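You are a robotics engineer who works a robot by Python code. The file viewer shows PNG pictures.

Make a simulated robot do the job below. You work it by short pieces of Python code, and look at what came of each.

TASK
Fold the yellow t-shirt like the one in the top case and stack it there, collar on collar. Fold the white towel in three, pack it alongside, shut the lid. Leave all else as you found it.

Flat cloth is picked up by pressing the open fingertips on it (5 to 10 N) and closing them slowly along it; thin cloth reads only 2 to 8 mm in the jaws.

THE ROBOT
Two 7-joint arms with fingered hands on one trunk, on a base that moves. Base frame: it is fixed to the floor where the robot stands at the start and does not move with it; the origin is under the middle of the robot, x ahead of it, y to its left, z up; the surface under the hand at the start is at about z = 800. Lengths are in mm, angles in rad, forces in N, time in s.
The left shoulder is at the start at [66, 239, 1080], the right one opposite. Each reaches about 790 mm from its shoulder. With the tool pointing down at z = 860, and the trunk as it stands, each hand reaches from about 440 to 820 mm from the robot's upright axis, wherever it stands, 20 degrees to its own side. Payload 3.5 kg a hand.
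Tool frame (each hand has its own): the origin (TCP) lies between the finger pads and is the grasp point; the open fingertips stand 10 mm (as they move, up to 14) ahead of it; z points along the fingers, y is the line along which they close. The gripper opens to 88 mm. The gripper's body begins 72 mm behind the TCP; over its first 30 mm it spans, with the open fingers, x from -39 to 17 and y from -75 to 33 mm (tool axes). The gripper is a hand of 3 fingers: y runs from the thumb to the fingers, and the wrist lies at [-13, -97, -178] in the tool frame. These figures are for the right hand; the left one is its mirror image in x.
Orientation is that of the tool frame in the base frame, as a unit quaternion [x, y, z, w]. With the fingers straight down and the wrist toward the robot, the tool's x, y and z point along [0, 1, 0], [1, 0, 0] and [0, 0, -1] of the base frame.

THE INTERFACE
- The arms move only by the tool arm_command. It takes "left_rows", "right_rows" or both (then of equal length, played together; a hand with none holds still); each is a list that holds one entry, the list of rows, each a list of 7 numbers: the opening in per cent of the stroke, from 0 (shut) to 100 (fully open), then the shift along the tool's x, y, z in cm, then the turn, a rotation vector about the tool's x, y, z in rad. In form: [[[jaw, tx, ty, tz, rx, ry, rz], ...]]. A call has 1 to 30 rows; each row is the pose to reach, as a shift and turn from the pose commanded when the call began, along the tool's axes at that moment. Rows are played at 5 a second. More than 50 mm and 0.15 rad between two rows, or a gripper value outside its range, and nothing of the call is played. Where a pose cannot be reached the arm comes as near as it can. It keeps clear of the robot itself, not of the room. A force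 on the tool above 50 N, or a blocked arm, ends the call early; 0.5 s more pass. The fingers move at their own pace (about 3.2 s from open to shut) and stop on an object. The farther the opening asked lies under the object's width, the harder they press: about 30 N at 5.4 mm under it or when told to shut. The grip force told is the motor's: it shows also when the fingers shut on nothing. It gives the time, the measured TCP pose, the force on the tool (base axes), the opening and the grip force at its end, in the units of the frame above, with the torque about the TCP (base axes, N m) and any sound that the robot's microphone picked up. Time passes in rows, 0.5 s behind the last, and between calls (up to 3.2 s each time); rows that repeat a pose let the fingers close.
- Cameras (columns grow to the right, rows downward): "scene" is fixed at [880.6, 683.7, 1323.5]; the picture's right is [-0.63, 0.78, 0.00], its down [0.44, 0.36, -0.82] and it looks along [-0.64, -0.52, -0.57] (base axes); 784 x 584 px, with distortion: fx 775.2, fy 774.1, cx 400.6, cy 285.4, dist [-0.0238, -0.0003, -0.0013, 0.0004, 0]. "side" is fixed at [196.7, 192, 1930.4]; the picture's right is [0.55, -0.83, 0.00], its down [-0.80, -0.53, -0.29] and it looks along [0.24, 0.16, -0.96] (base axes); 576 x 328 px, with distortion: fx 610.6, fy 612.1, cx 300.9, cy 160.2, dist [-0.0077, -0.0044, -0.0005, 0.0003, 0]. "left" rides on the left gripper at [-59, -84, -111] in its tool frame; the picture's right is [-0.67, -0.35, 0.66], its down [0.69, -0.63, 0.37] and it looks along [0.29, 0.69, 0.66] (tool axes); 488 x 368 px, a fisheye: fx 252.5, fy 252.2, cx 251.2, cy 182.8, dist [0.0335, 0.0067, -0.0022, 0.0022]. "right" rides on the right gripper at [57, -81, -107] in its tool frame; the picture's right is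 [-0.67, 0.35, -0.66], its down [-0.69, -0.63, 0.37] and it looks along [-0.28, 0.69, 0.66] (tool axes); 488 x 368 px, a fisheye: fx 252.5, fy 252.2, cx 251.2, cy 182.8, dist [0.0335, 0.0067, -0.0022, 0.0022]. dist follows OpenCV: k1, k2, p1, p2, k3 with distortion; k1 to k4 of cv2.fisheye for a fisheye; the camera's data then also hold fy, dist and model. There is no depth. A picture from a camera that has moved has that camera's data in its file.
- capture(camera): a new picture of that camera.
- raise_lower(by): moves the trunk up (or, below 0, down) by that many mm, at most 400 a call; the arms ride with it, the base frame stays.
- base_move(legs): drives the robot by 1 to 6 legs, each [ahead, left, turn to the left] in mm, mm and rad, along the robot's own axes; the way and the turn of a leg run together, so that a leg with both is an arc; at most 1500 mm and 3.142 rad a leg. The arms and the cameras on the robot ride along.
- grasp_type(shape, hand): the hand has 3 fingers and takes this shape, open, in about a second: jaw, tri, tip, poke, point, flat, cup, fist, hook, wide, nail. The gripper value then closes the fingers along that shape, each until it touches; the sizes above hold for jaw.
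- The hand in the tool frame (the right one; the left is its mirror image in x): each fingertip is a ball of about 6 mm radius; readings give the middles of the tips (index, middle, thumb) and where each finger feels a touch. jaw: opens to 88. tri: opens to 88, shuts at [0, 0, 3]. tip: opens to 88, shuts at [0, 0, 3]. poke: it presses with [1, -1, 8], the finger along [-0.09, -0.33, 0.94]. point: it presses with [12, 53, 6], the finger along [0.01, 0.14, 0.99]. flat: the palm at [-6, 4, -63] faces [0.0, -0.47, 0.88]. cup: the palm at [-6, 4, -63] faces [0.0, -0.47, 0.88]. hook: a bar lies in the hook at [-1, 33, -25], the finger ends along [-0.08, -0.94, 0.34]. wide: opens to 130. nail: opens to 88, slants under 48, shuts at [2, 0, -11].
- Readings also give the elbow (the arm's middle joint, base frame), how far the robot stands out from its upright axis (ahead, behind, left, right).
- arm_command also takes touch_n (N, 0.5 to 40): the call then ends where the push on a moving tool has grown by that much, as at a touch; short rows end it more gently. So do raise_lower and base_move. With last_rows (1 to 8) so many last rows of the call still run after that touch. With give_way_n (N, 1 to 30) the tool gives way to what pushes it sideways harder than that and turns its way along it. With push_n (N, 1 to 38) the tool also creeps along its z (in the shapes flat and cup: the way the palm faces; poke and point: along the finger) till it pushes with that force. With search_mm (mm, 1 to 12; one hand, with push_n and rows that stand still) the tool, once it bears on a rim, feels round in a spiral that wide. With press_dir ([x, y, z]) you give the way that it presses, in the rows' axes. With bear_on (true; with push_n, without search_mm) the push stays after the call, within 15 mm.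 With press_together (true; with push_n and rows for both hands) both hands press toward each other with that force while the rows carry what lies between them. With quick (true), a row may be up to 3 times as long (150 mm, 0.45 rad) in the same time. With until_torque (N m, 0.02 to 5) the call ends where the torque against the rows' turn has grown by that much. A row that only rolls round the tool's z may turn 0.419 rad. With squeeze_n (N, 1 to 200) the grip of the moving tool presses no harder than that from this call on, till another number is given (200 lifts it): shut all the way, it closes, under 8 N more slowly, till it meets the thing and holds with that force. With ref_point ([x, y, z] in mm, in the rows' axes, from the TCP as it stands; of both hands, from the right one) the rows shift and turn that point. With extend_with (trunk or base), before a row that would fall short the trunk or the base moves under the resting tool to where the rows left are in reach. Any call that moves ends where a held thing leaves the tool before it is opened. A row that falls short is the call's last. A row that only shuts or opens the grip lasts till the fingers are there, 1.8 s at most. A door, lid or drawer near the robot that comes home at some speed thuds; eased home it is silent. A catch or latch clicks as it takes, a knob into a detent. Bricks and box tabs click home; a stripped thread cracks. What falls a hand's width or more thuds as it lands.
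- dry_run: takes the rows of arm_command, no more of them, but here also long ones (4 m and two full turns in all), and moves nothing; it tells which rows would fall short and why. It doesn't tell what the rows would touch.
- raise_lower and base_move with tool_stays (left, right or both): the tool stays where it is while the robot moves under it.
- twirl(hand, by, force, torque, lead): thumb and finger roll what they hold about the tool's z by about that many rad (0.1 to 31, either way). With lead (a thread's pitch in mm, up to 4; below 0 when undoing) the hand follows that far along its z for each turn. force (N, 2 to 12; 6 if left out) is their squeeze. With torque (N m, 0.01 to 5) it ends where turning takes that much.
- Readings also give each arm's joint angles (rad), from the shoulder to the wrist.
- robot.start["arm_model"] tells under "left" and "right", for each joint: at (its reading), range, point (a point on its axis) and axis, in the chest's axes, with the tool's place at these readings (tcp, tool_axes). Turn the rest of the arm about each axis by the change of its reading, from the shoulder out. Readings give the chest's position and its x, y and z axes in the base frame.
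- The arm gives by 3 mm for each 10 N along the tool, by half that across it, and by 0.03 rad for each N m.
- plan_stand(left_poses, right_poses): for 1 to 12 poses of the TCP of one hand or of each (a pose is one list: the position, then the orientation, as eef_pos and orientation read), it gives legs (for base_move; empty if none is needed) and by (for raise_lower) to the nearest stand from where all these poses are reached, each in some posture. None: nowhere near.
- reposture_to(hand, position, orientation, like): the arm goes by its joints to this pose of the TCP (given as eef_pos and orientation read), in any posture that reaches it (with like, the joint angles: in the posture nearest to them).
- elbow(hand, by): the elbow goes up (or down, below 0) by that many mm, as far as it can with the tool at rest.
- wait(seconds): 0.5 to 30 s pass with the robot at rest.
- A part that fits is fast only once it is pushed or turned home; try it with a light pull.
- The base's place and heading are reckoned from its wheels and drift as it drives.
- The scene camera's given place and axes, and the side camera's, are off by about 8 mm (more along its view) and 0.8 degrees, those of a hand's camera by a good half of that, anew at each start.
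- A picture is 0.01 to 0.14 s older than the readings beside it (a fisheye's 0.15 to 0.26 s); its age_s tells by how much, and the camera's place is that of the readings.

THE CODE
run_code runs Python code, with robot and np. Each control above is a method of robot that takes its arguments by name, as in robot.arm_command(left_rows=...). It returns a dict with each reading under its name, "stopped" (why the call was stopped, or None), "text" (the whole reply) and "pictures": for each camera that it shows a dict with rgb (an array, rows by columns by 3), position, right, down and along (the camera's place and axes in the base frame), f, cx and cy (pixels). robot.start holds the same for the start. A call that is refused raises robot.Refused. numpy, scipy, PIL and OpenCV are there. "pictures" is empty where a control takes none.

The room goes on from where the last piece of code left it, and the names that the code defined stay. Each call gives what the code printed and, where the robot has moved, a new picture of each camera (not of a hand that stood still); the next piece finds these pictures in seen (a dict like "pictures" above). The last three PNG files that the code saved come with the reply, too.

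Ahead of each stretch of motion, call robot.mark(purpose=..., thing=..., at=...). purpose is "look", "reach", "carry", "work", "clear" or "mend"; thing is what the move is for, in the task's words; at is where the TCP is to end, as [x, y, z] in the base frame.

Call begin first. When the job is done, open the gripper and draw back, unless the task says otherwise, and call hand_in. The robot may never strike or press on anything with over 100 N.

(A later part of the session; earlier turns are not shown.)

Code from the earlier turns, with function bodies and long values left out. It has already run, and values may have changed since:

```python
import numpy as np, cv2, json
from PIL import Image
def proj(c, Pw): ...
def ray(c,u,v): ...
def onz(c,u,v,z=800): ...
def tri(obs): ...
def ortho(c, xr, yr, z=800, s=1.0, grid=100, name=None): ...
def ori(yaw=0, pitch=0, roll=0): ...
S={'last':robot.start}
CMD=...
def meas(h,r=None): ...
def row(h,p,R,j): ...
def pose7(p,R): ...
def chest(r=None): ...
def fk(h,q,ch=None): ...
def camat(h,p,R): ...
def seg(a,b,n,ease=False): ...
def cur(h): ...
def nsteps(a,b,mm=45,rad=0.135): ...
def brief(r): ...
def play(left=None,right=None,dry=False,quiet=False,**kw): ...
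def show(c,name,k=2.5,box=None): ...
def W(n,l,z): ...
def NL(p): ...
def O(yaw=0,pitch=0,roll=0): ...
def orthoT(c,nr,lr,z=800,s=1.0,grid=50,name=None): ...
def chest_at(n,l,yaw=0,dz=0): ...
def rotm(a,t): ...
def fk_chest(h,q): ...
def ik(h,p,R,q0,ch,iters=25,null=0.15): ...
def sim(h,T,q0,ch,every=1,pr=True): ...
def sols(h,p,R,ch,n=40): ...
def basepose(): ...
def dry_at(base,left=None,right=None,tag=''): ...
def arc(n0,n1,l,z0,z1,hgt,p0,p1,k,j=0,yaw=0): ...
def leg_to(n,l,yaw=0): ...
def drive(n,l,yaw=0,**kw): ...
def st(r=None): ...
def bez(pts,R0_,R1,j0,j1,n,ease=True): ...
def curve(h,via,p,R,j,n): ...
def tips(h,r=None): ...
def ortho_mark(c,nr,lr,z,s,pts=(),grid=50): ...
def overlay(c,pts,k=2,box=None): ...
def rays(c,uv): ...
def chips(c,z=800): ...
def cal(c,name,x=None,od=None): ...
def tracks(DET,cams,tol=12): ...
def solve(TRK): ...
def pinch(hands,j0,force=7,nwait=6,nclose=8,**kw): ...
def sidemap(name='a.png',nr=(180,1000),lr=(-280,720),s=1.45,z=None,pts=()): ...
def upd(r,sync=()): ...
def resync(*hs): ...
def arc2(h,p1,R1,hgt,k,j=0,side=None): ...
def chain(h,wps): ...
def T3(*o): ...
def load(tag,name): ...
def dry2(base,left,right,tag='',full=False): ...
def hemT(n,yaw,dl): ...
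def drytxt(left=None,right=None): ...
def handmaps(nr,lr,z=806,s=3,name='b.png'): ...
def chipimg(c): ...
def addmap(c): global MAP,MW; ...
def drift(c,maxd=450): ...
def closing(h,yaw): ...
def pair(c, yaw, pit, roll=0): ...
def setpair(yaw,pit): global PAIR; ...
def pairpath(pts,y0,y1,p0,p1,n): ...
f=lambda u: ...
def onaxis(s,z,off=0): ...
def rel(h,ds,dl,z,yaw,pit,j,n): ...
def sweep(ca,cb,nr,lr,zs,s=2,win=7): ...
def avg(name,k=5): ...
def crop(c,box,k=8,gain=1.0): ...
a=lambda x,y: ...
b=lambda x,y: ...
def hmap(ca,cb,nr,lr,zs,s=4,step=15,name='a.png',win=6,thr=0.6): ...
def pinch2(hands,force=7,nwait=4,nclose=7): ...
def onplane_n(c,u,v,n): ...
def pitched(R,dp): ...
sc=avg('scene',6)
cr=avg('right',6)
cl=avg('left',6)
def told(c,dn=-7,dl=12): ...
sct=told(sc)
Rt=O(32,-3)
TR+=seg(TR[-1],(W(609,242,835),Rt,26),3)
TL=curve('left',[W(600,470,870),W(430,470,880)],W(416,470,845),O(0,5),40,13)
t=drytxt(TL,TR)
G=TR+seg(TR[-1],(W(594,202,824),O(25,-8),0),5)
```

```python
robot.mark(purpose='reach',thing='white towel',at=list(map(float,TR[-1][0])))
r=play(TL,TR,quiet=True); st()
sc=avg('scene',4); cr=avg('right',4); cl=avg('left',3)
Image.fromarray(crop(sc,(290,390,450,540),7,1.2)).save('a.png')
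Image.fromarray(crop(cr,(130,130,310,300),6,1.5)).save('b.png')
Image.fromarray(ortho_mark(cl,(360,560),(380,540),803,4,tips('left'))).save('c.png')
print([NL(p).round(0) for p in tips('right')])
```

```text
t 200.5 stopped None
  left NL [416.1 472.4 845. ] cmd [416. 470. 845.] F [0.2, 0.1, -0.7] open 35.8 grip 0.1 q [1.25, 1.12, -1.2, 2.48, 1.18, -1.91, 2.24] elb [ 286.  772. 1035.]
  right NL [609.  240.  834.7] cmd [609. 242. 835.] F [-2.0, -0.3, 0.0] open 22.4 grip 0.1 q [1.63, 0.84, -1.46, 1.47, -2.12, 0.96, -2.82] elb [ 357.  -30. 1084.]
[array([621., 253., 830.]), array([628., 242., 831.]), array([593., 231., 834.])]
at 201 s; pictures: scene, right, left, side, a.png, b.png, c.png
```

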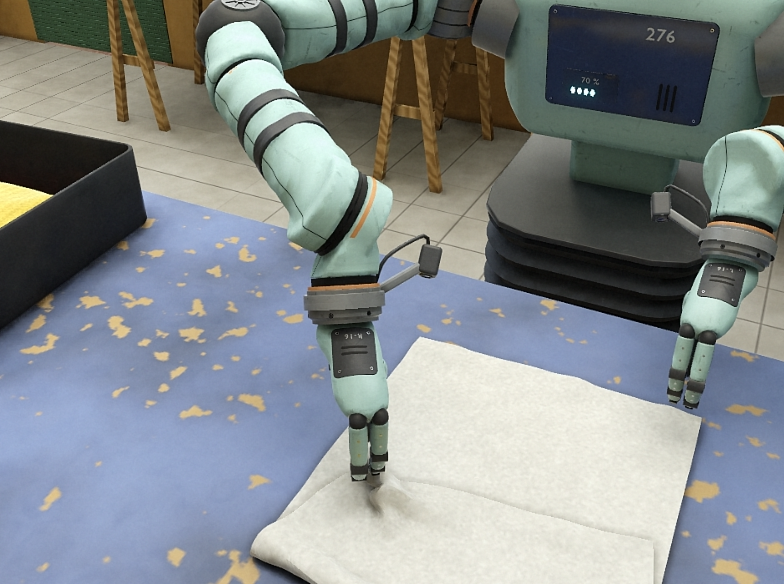

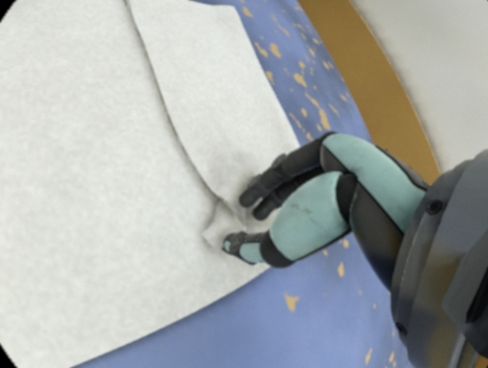

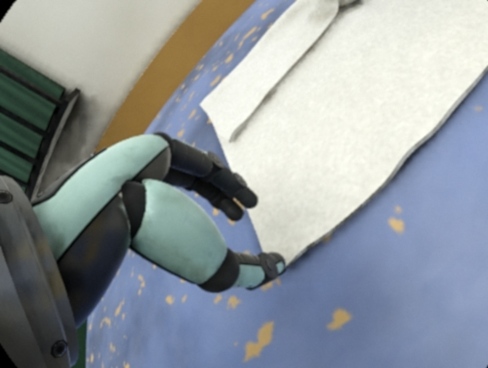

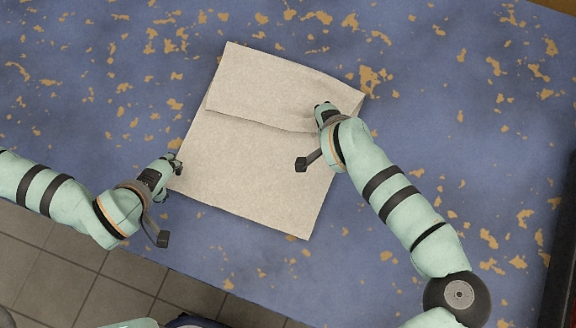

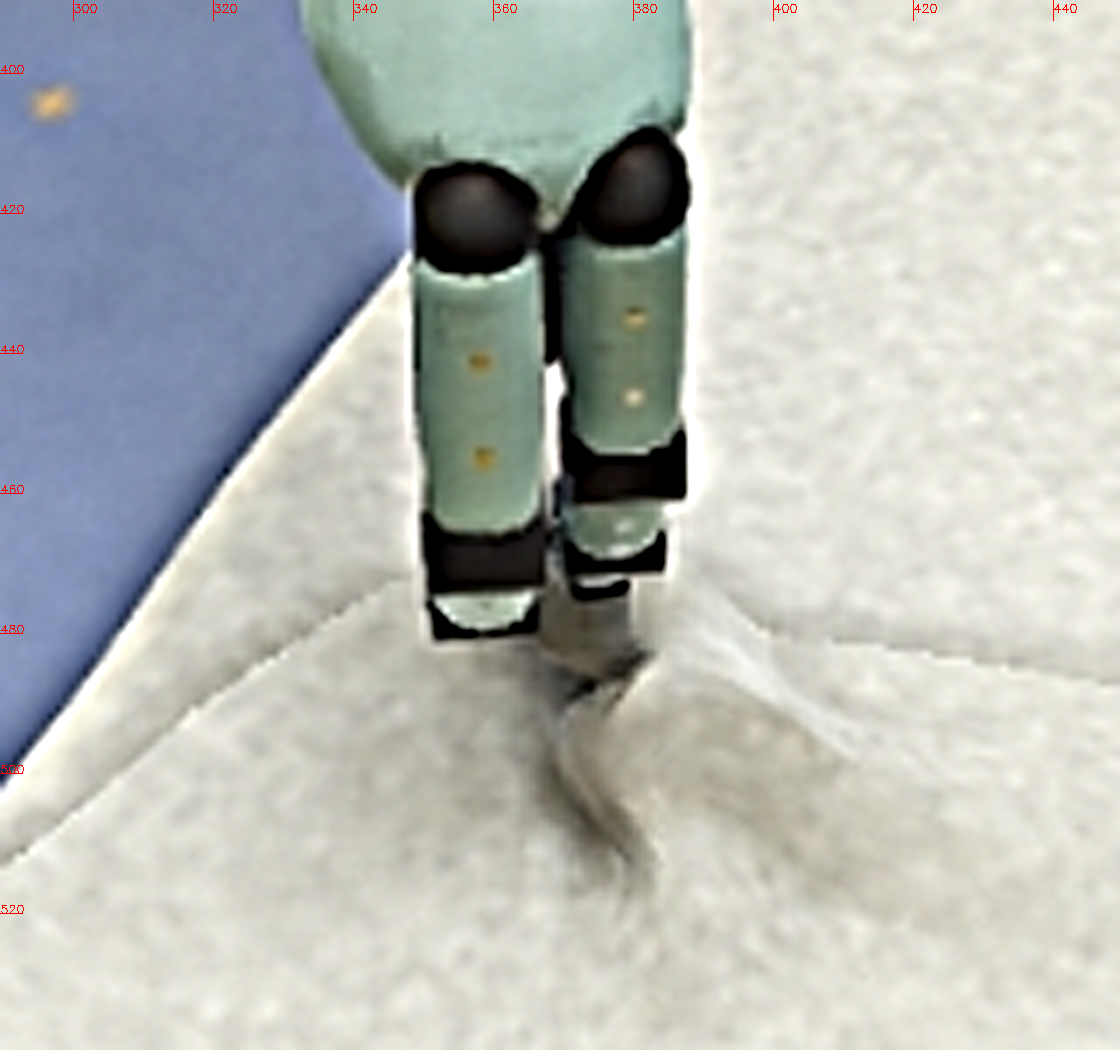

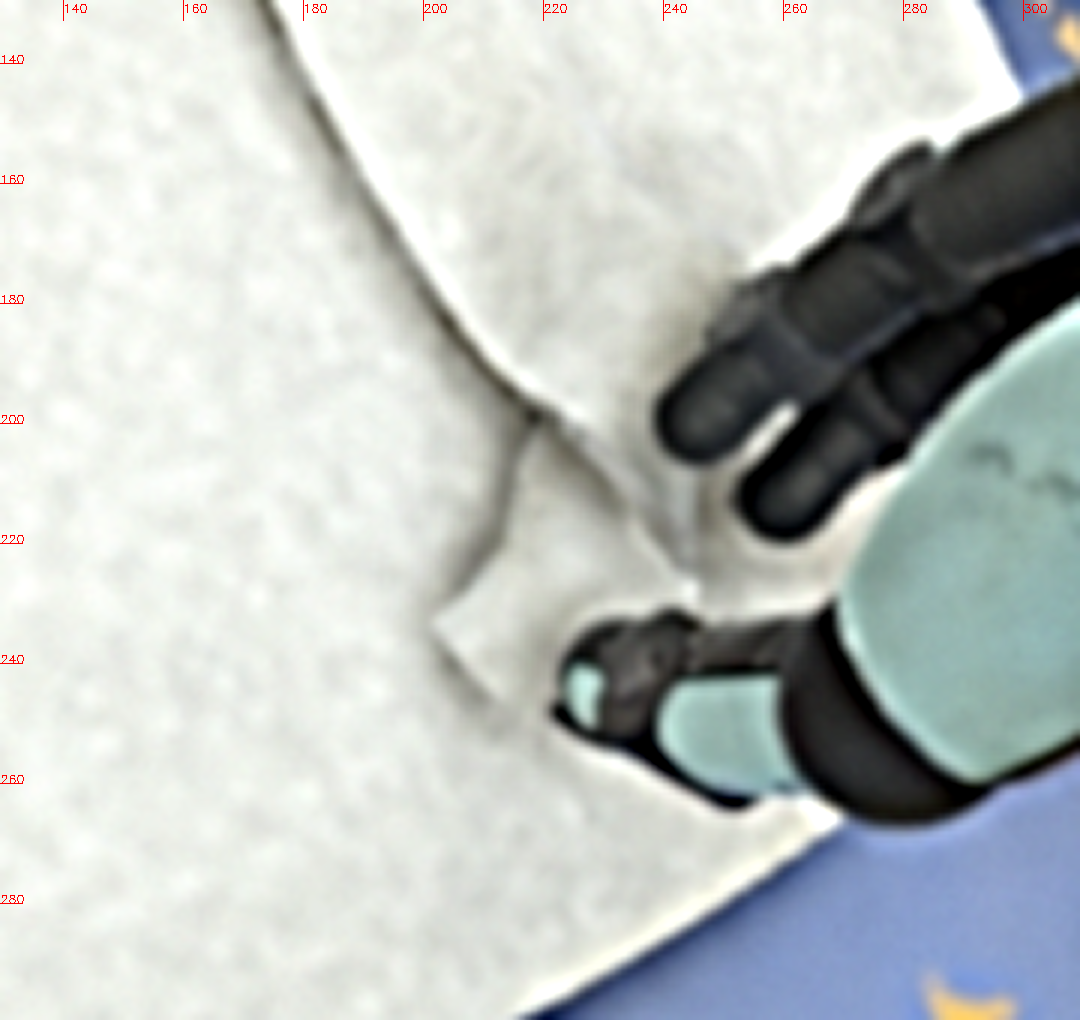

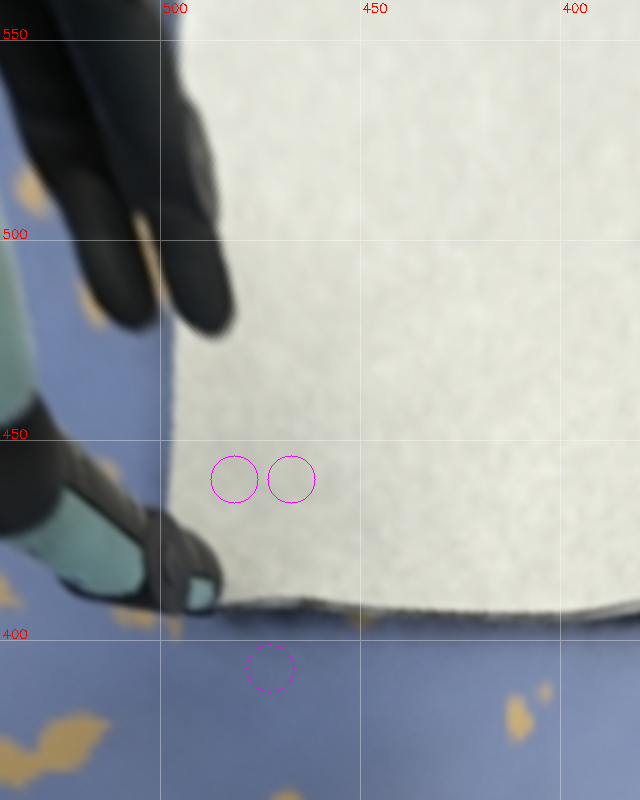

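```python
for nm,uv in dict(corner=(202,234),e1=(213,220),e2=(218,200),side1=(212,247),pleatend=(244,228),pl2=(232,213),pl3=(200,178)).items():
    print(nm,[NL(onz(cr,*uv,z=z)).round(0)[:2] for z in(807,815,825)])
print([NL(p).round(0) for p in tips('right')])
cs=avg('side',5)
a=ortho_mark(cr,(540,720),(170,330),808,5,tips('right')); 
sct=told(sc); b=ortho_mark(sct,(540,720),(170,330),808,5,tips('right'))
def enh(a,g=2.0):
    a=a.astype(np.float32); return np.clip(a+g*(a-cv2.GaussianBlur(a,(0,0),25)),0,255).astype(np.uint8)
Image.fromarray(np.hstack([enh(a),enh(b)])).save('a.png')
Image.fromarray(crop(cl,(280,0,400,70),8,1.5)).save('b.png')
```

```text
corner [array([592., 241.]), array([587., 242.]), array([581., 242.])]
e1 [array([605., 248.]), array([599., 248.]), array([593., 248.])]
e2 [array([615., 260.]), array([609., 260.]), array([602., 259.])]
side1 [array([596., 231.]), array([591., 231.]), array([585., 232.])]
pleatend [array([629., 234.]), array([622., 234.]), array([614., 235.])]
pl2 [array([623., 248.]), array([617., 248.]), array([609., 248.])]
pl3 [array([607., 280.]), array([601., 278.]), array([594., 275.])]
[array([621., 253., 830.]), array([628., 242., 831.]), array([593., 231., 834.])]
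at 201 s; pictures: a.png, b.png
```

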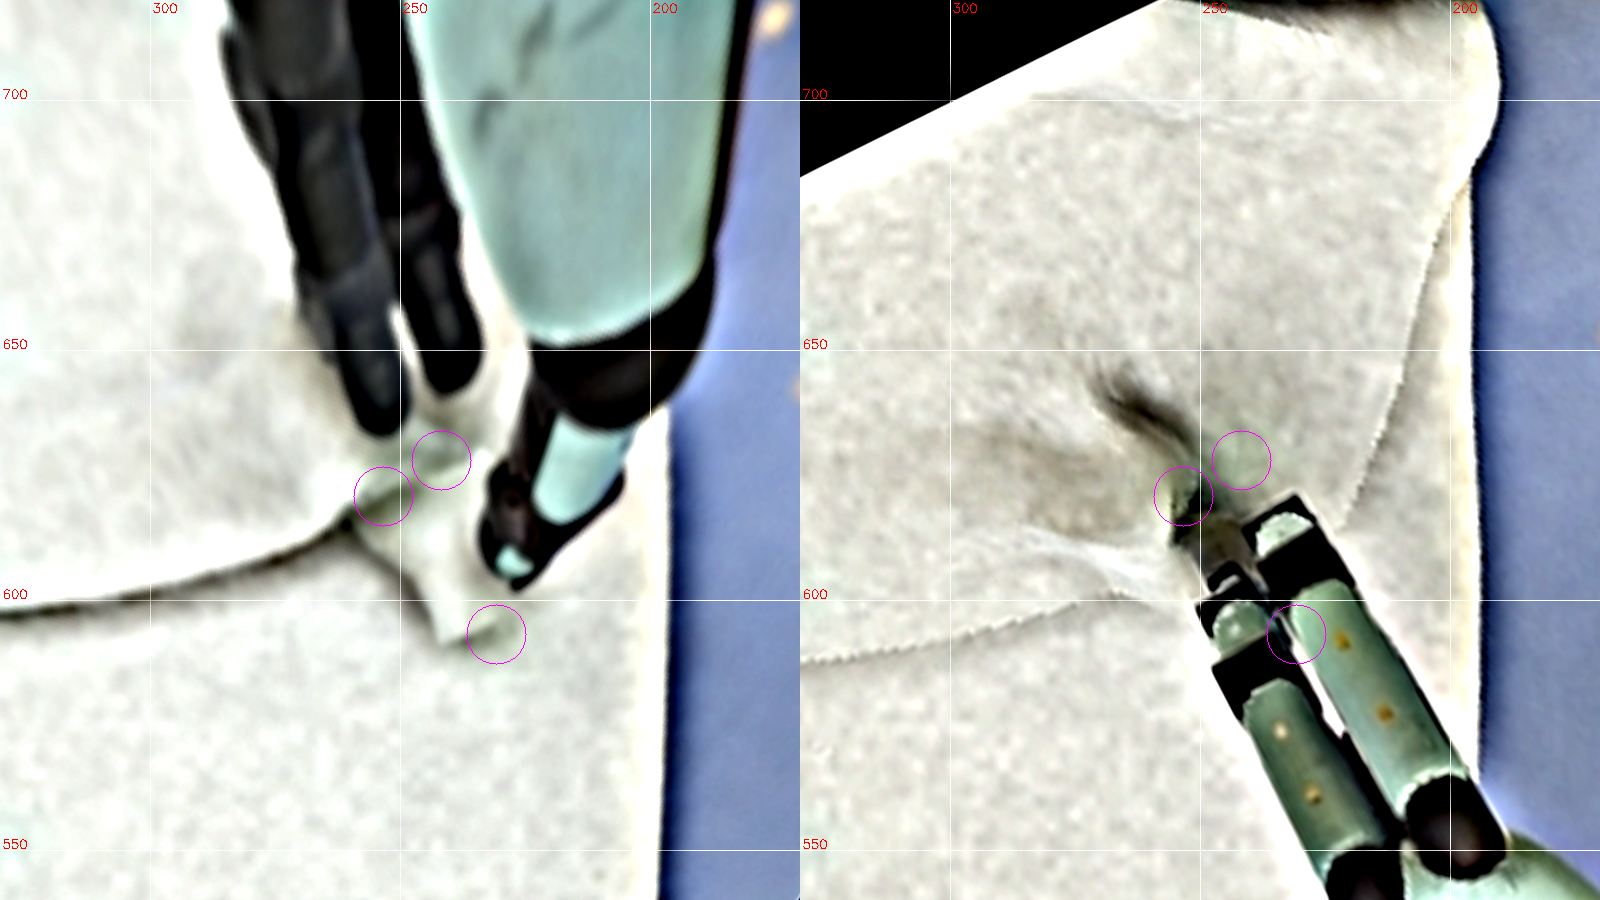

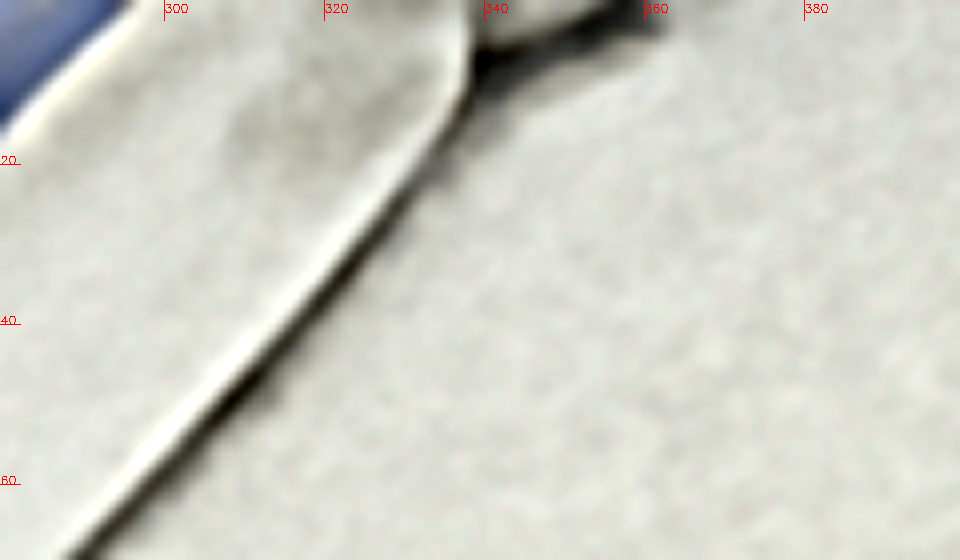

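```python
Rt=O(30,3)
TR=curve('right',[W(596,235,836)],W(593,233,815.3),Rt,26,6)
TR+=seg(TR[-1],(W(594,233.5,815),Rt,0),6)+[(W(594,233.5,815),Rt,0)]
TR+=seg(TR[-1],(W(591,227,823),O(27,0),0),3)
t=drytxt(None,TR); print(t)
if 'short' not in t:
    robot.mark(purpose='mend',thing='white towel',at=list(map(float,TR[-1][0])))
    r=play(None,TR,quiet=True); st()
    sc=avg('scene',4); cr=avg('right',4)
    Image.fromarray(crop(sc,(290,390,450,540),7,1.2)).save('a.png')
    Image.fromarray(crop(cr,(130,130,310,300),6,1.5)).save('b.png')
```

```text
every row is in reach
t 204.5 stopped stopped in row 12 (right hand): the held thing left the tool; the commanded pose is now the measured one
  left NL [416.2 472.4 845.3] cmd [416. 470. 845.] F [0.7, -0.2, -0.6] open 35.8 grip 0.1 q [1.25, 1.12, -1.2, 2.48, 1.18, -1.91, 2.24] elb [ 286.  772. 1035.]
  right NL [592.9 232.  819.4] cmd [592.9 232.  819.4] F [-0.1, 0.4, 3.5] open 0.0 grip 29.9 q [1.54, 0.92, -1.44, 1.64, -2.37, 0.88, -2.55] elb [ 343.  -58. 1069.]
at 205 s; pictures: scene, right, side, a.png, b.png
```

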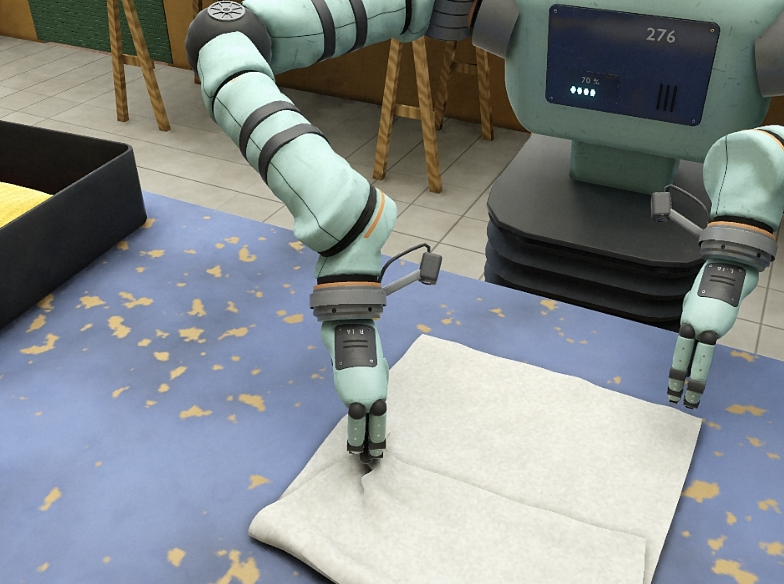

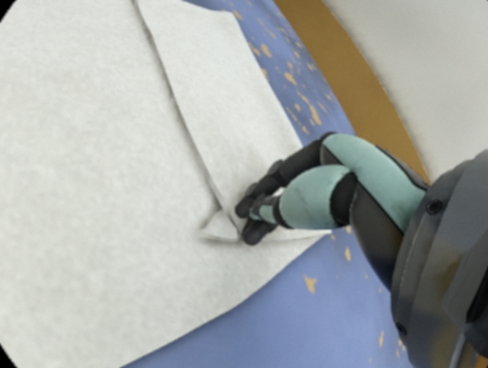

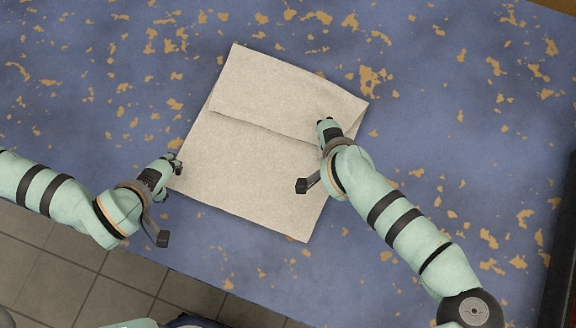

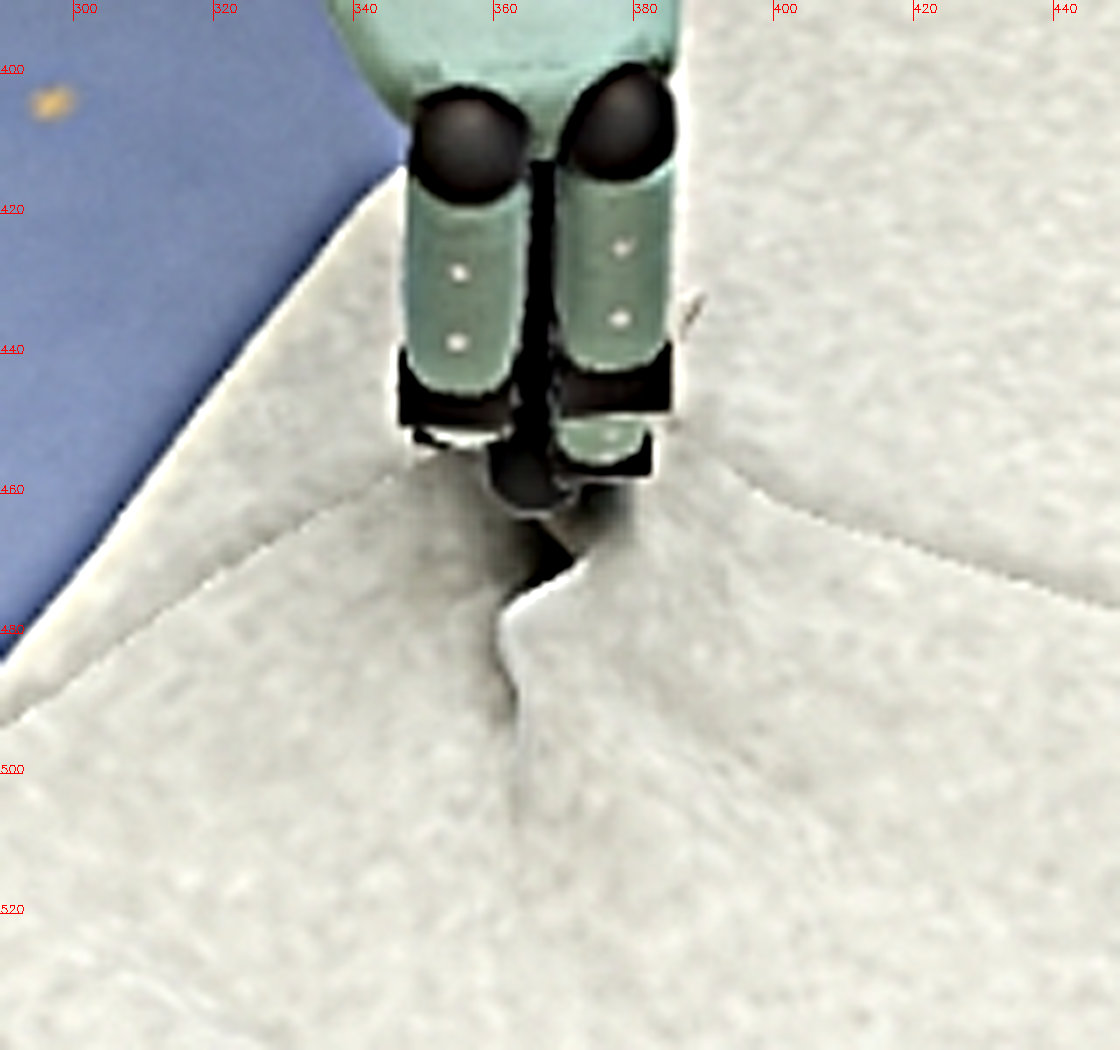

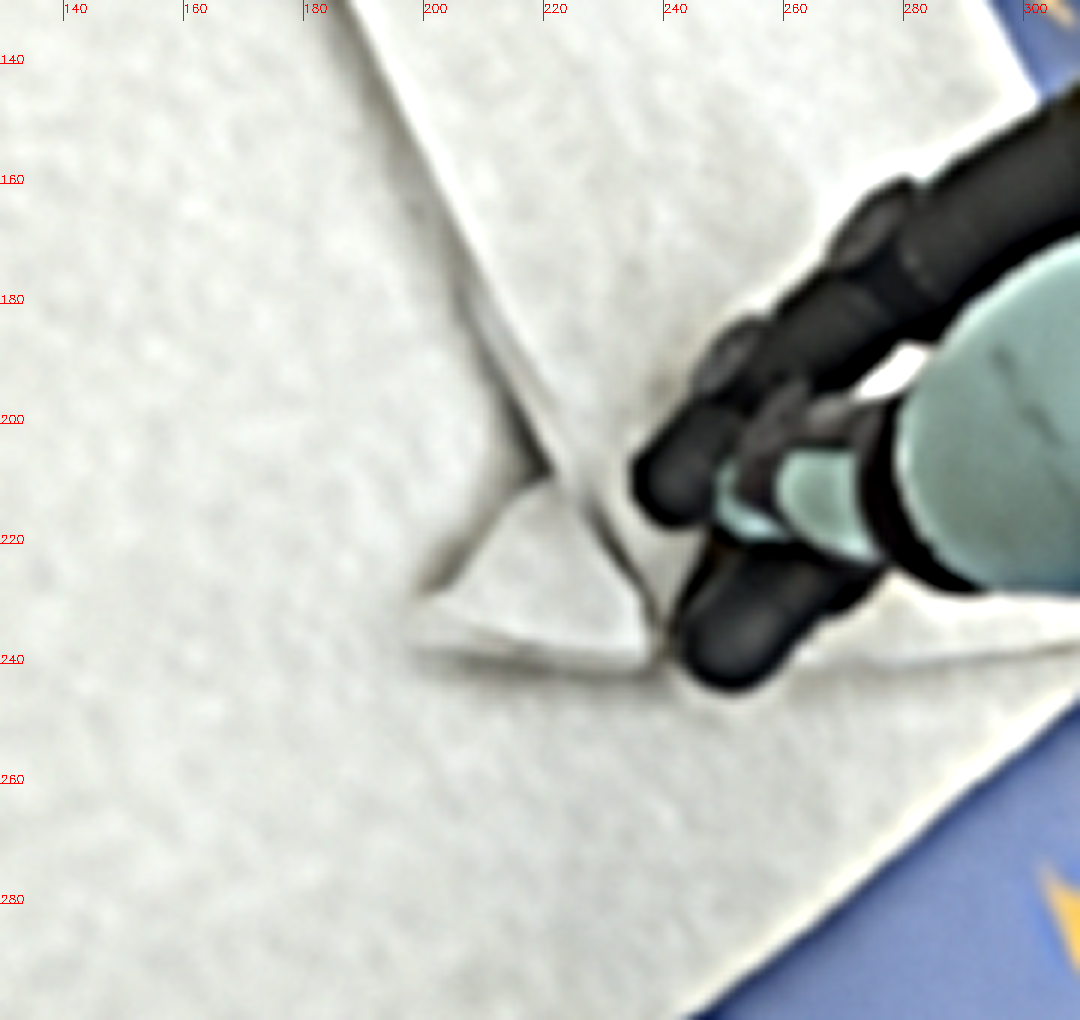

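```python
cs=avg('side',6); 
Image.fromarray(enh(ortho_mark(cs,(360,780),(130,540),805,2.4,()),1.0)).save('a.png')
a=ortho_mark(cr,(500,700),(150,330),808,4.5,tips('right')); sct=told(sc); b=ortho_mark(sct,(500,700),(150,330),808,4.5,tips('right'))
Image.fromarray(np.hstack([enh(a),enh(b)])).save('b.png')
cl=avg('left',5); Image.fromarray(crop(cl,(190,0,420,150),5,1.5)).save('c.png')
print([NL(p).round(0) for p in tips('right')])
print(S['last']['text'][:1500])
```

```text
[array([598., 240., 817.]), array([597., 224., 817.]), array([599., 236., 819.])]
t: 204.5
left_eef_pos: [307.0, 549.7, 845.3]
left_orientation: [0.63, 0.775, 0.033, 0.026]
left_wrist_force: [0.7, -0.2, -0.6]
left_torque: [0.0, 0.11, 0.11]
left_opening: 35.8
left_finger_force: 0.1
left_shape: jaw
left_fingertips: [[-5.1, 23.8, 3.1], [9.2, 23.8, 3.1], [-0.2, -23.5, 2.6]]
left_joint angles: [1.251, 1.122, -1.197, 2.475, 1.185, -1.906, 2.236]
left_elbow: [116.0, 815.0, 1035.0]
right_eef_pos: [530.5, 352.1, 819.4]
right_orientation: [0.41, 0.912, 0.023, 0.012]
right_wrist_force: [-0.1, 0.4, 3.5]
right_torque: [0.17, 0.01, -0.1]
right_opening: 0.0
right_finger_force: 29.9
right_shape: jaw
right_fingertips: [[4.8, 8.0, 3.1], [-9.1, -0.9, 2.7], [0.3, 6.6, 0.5]]
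right_joint angles: [1.541, 0.923, -1.442, 1.644, -2.374, 0.883, -2.553]
right_elbow: [347.0, 16.0, 1069.0]
right joints allow a turn about the tool's z of: [2.443, -0.175]
trunk travel left (down, up): [-162.0, 292.0]
robot x, y, heading: [-90.5, 308.9, 0.216]
stands out: [650.0, 240.0, 510.0, 450.0]
chest position: [-50.2, 320.3, 1080.9]
chest axes: [[0.9515, 0.2081, -0.2265], [-0.2137, 0.9769, -0.0003], [0.2212, 0.0487, 0.974]]
stops so far: 1
stopped in row 12 (right hand): the held thing left the tool; the commanded pose is now the measured one
at 205 s; pictures: a.png, b.png, c.png
```

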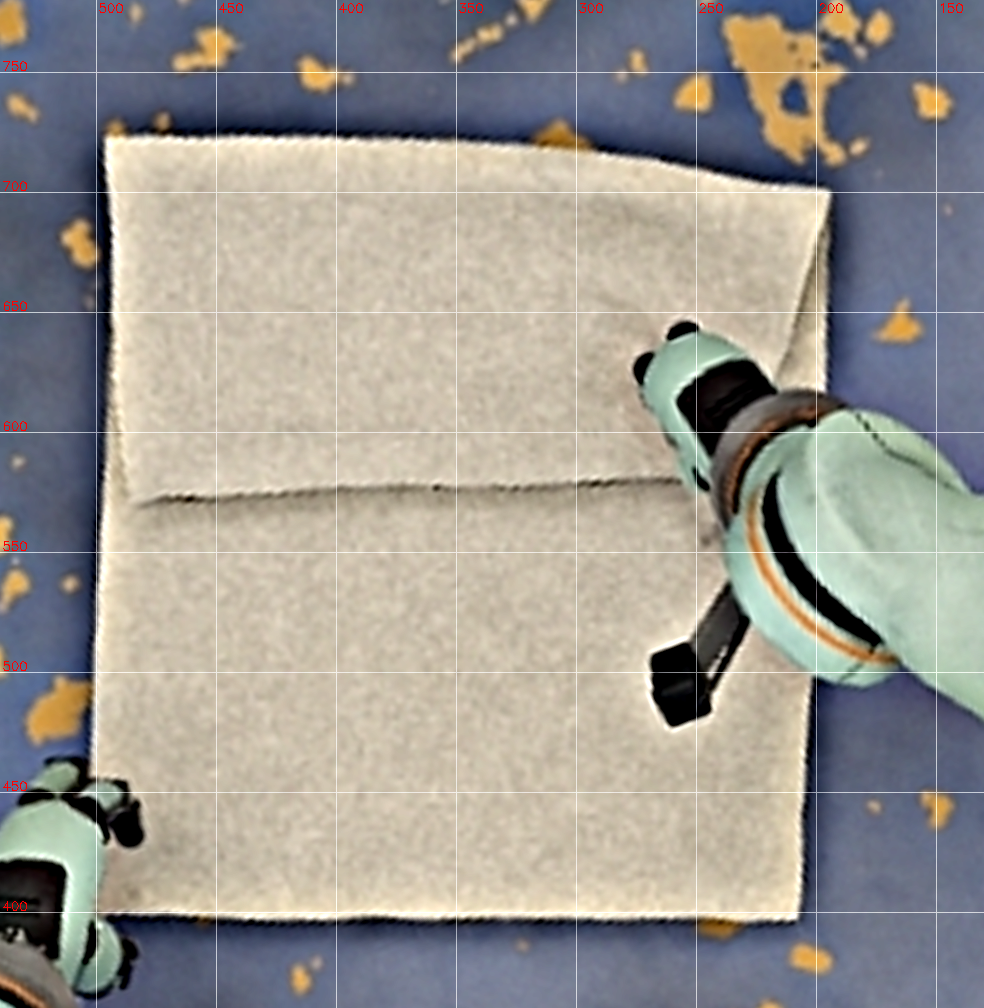

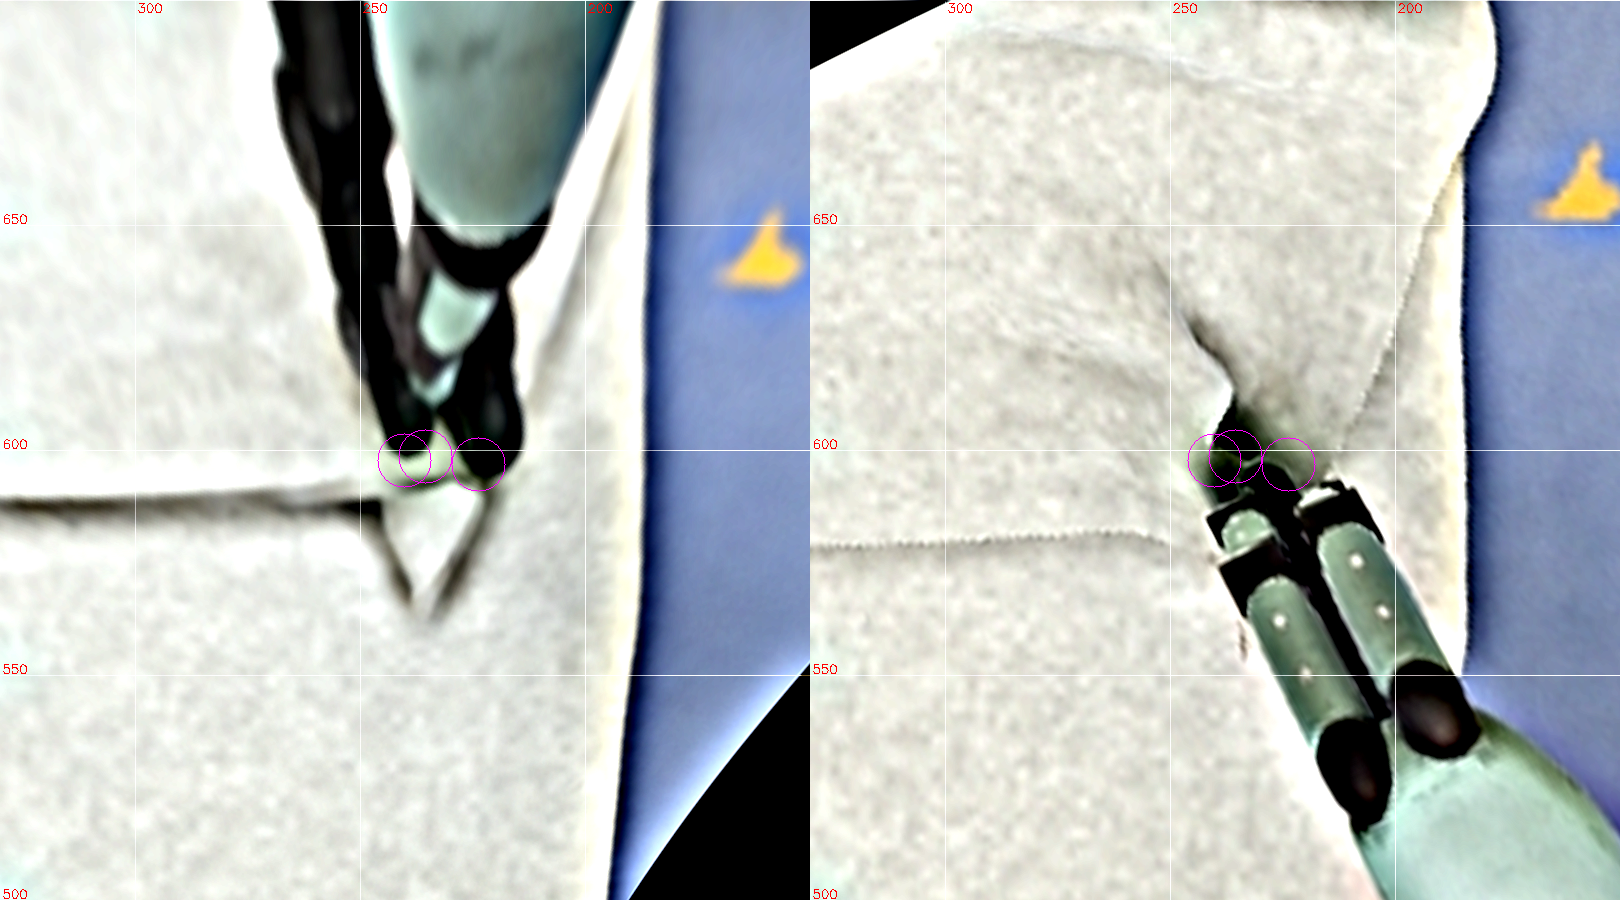

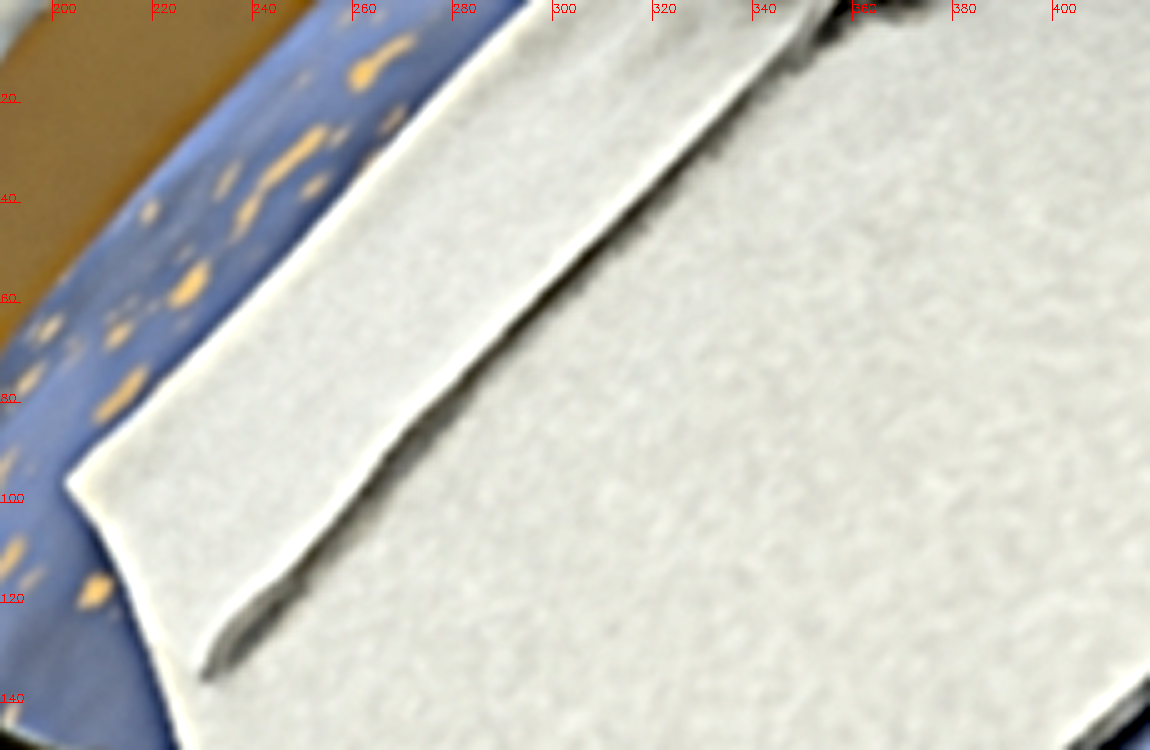

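```python
Rd=O(0,14); th=np.array([0,-37.,2.])
P0=W(577,235,815)-Rd.apply(th); P1=W(579,187,813)-Rd.apply(th); print(NL(P0).round(0))
TR=chain('right',[(CMD['right'][0]+np.array([0,0,16]),CMD['right'][1],8,2)])
TR+=bez([TR[-1][0],P0+np.array([0,0,24]),P0+np.array([0,0,6])],TR[-1][1],Rd,8,70,9)
TL=curve('left',[W(500,465,862),W(590,460,858)],W(590,460,821),O(0,2),40,11)
t=drytxt(TL,TR); print(t, drytxt(TL,TR+[(P0,Rd,70),(P1,Rd,70)]))
if 'short' not in t:
    robot.mark(purpose='mend',thing='white towel',at=list(map(float,TR[-1][0])))
    r=play(TL,TR,quiet=True); st()
    sc=avg('scene',4); cr=avg('right',4)
    a=ortho_mark(cr,(500,700),(150,330),808,4.5,tips('right')); sct=told(sc); b=ortho_mark(sct,(500,700),(150,330),808,4.5,tips('right'))
    Image.fromarray(np.hstack([enh(a),enh(b)])).save('b.png')
    print([NL(p).round(0) for p in tips('right')],[NL(p).round(0) for p in tips('left')])
```

```text
[612. 235. 826.]
every row is in reach every row is in reach
t 207.5 stopped None
  left NL [590.4 461.7 820.7] cmd [590. 460. 821.] F [0.7, 0.0, -1.2] open 35.8 grip 0.1 q [1.32, 0.89, -1.13, 1.73, 1.14, -1.47, 1.63] elb [ 327.  715. 1017.]
  right NL [612.5 235.  830. ] cmd [612.4 235.  831.9] F [0.5, -0.6, 0.1] open 59.6 grip 0.0 q [1.8, 0.8, -1.81, 1.71, -2.87, 1.2, -1.66] elb [ 364.   -6. 1119.]
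[array([649., 240., 837.]), array([648., 226., 836.]), array([578., 235., 819.])] [array([614., 456., 818.]), array([614., 471., 818.]), array([567., 462., 817.])]
at 208 s; pictures: scene, right, left, side, b.png
```

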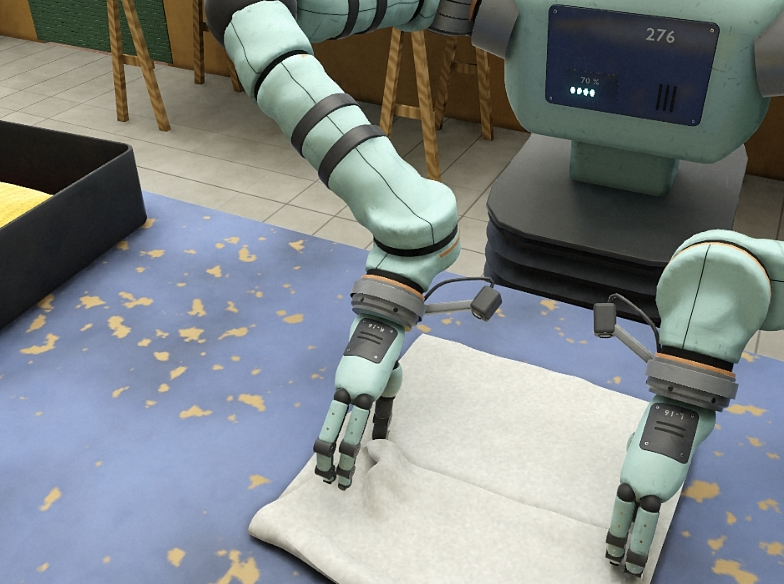

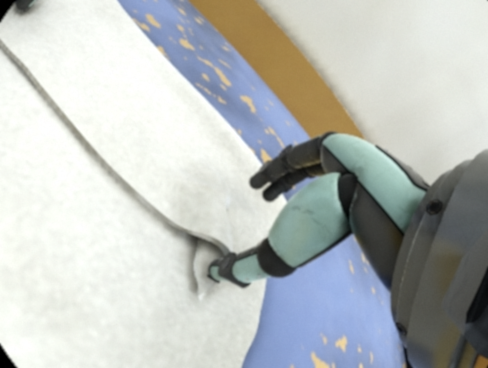

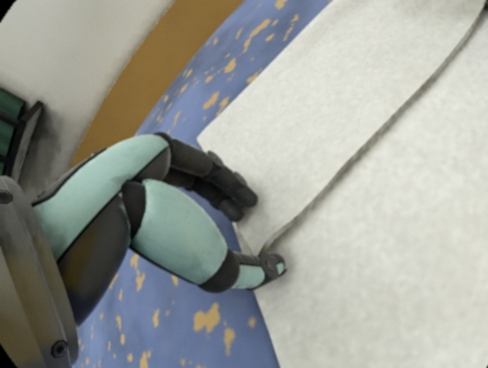

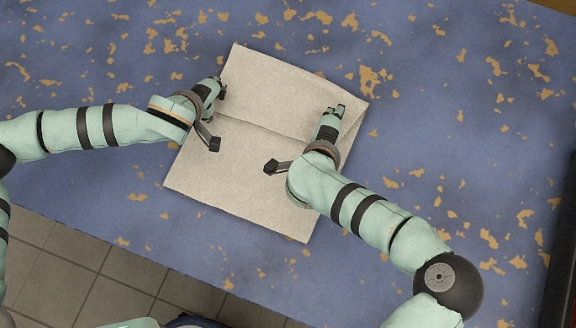

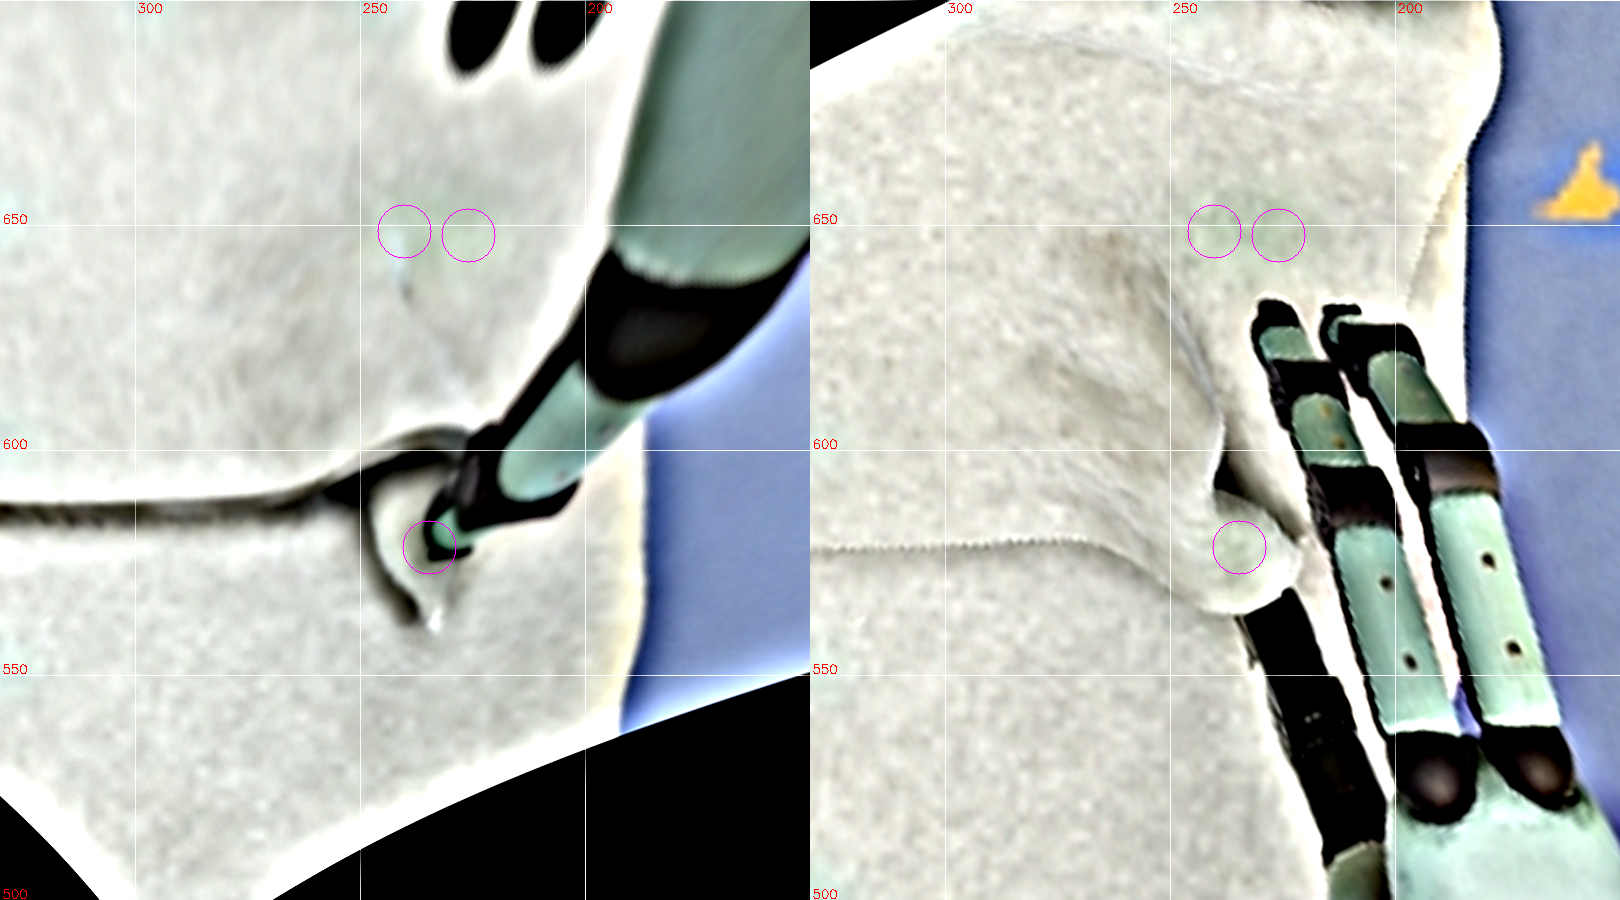

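```python
Rd=O(-8,12); th=np.array([0,-36.5,2.])
P0=W(577,235,811.3)-Rd.apply(th); P1=W(578,194,811.0)-Rd.apply(th)
TR=chain('right',[(P0,Rd,70,3),(P0,Rd,70,1),(P1,Rd,70,8)])
TL=chain('left',[(W(590,460,813.5),O(0,3),40,3)])
t=drytxt(TL,TR); print(t)
if 'short' not in t:
    robot.mark(purpose='mend',thing='white towel',at=list(map(float,TR[-1][0])))
    r=play(TL,TR,quiet=True); st()
    sc=avg('scene',4); cr=avg('right',4)
    a=ortho_mark(cr,(500,700),(130,330),808,4.5,tips('right')); sct=told(sc); b=ortho_mark(sct,(500,700),(130,330),808,4.5,tips('right'))
    Image.fromarray(np.hstack([enh(a),enh(b)])).save('b.png')
    print([NL(p).round(0) for p in tips('right')],[NL(p).round(0) for p in tips('left')])
```

```text
every row is in reach
t 210.5 stopped None
  left NL [589.8 460.8 814.6] cmd [590.  460.  813.5] F [1.7, -0.6, 1.7] open 35.2 grip 0.1 q [1.3, 0.88, -1.13, 1.73, 1.1, -1.45, 1.64] elb [ 325.  714. 1012.]
  right NL [611.9 190.1 820. ] cmd [612.9 189.1 820.5] F [-1.5, 0.5, 4.2] open 62.0 grip 0.1 q [1.78, 0.86, -1.82, 1.72, -2.84, 1.25, -1.63] elb [ 357.  -25. 1118.]
[array([649., 190., 824.]), array([647., 175., 825.]), array([576., 195., 809.])] [array([613., 455., 812.]), array([613., 470., 812.]), array([566., 461., 811.])]
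at 210 s; pictures: scene, right, left, side, b.png
```

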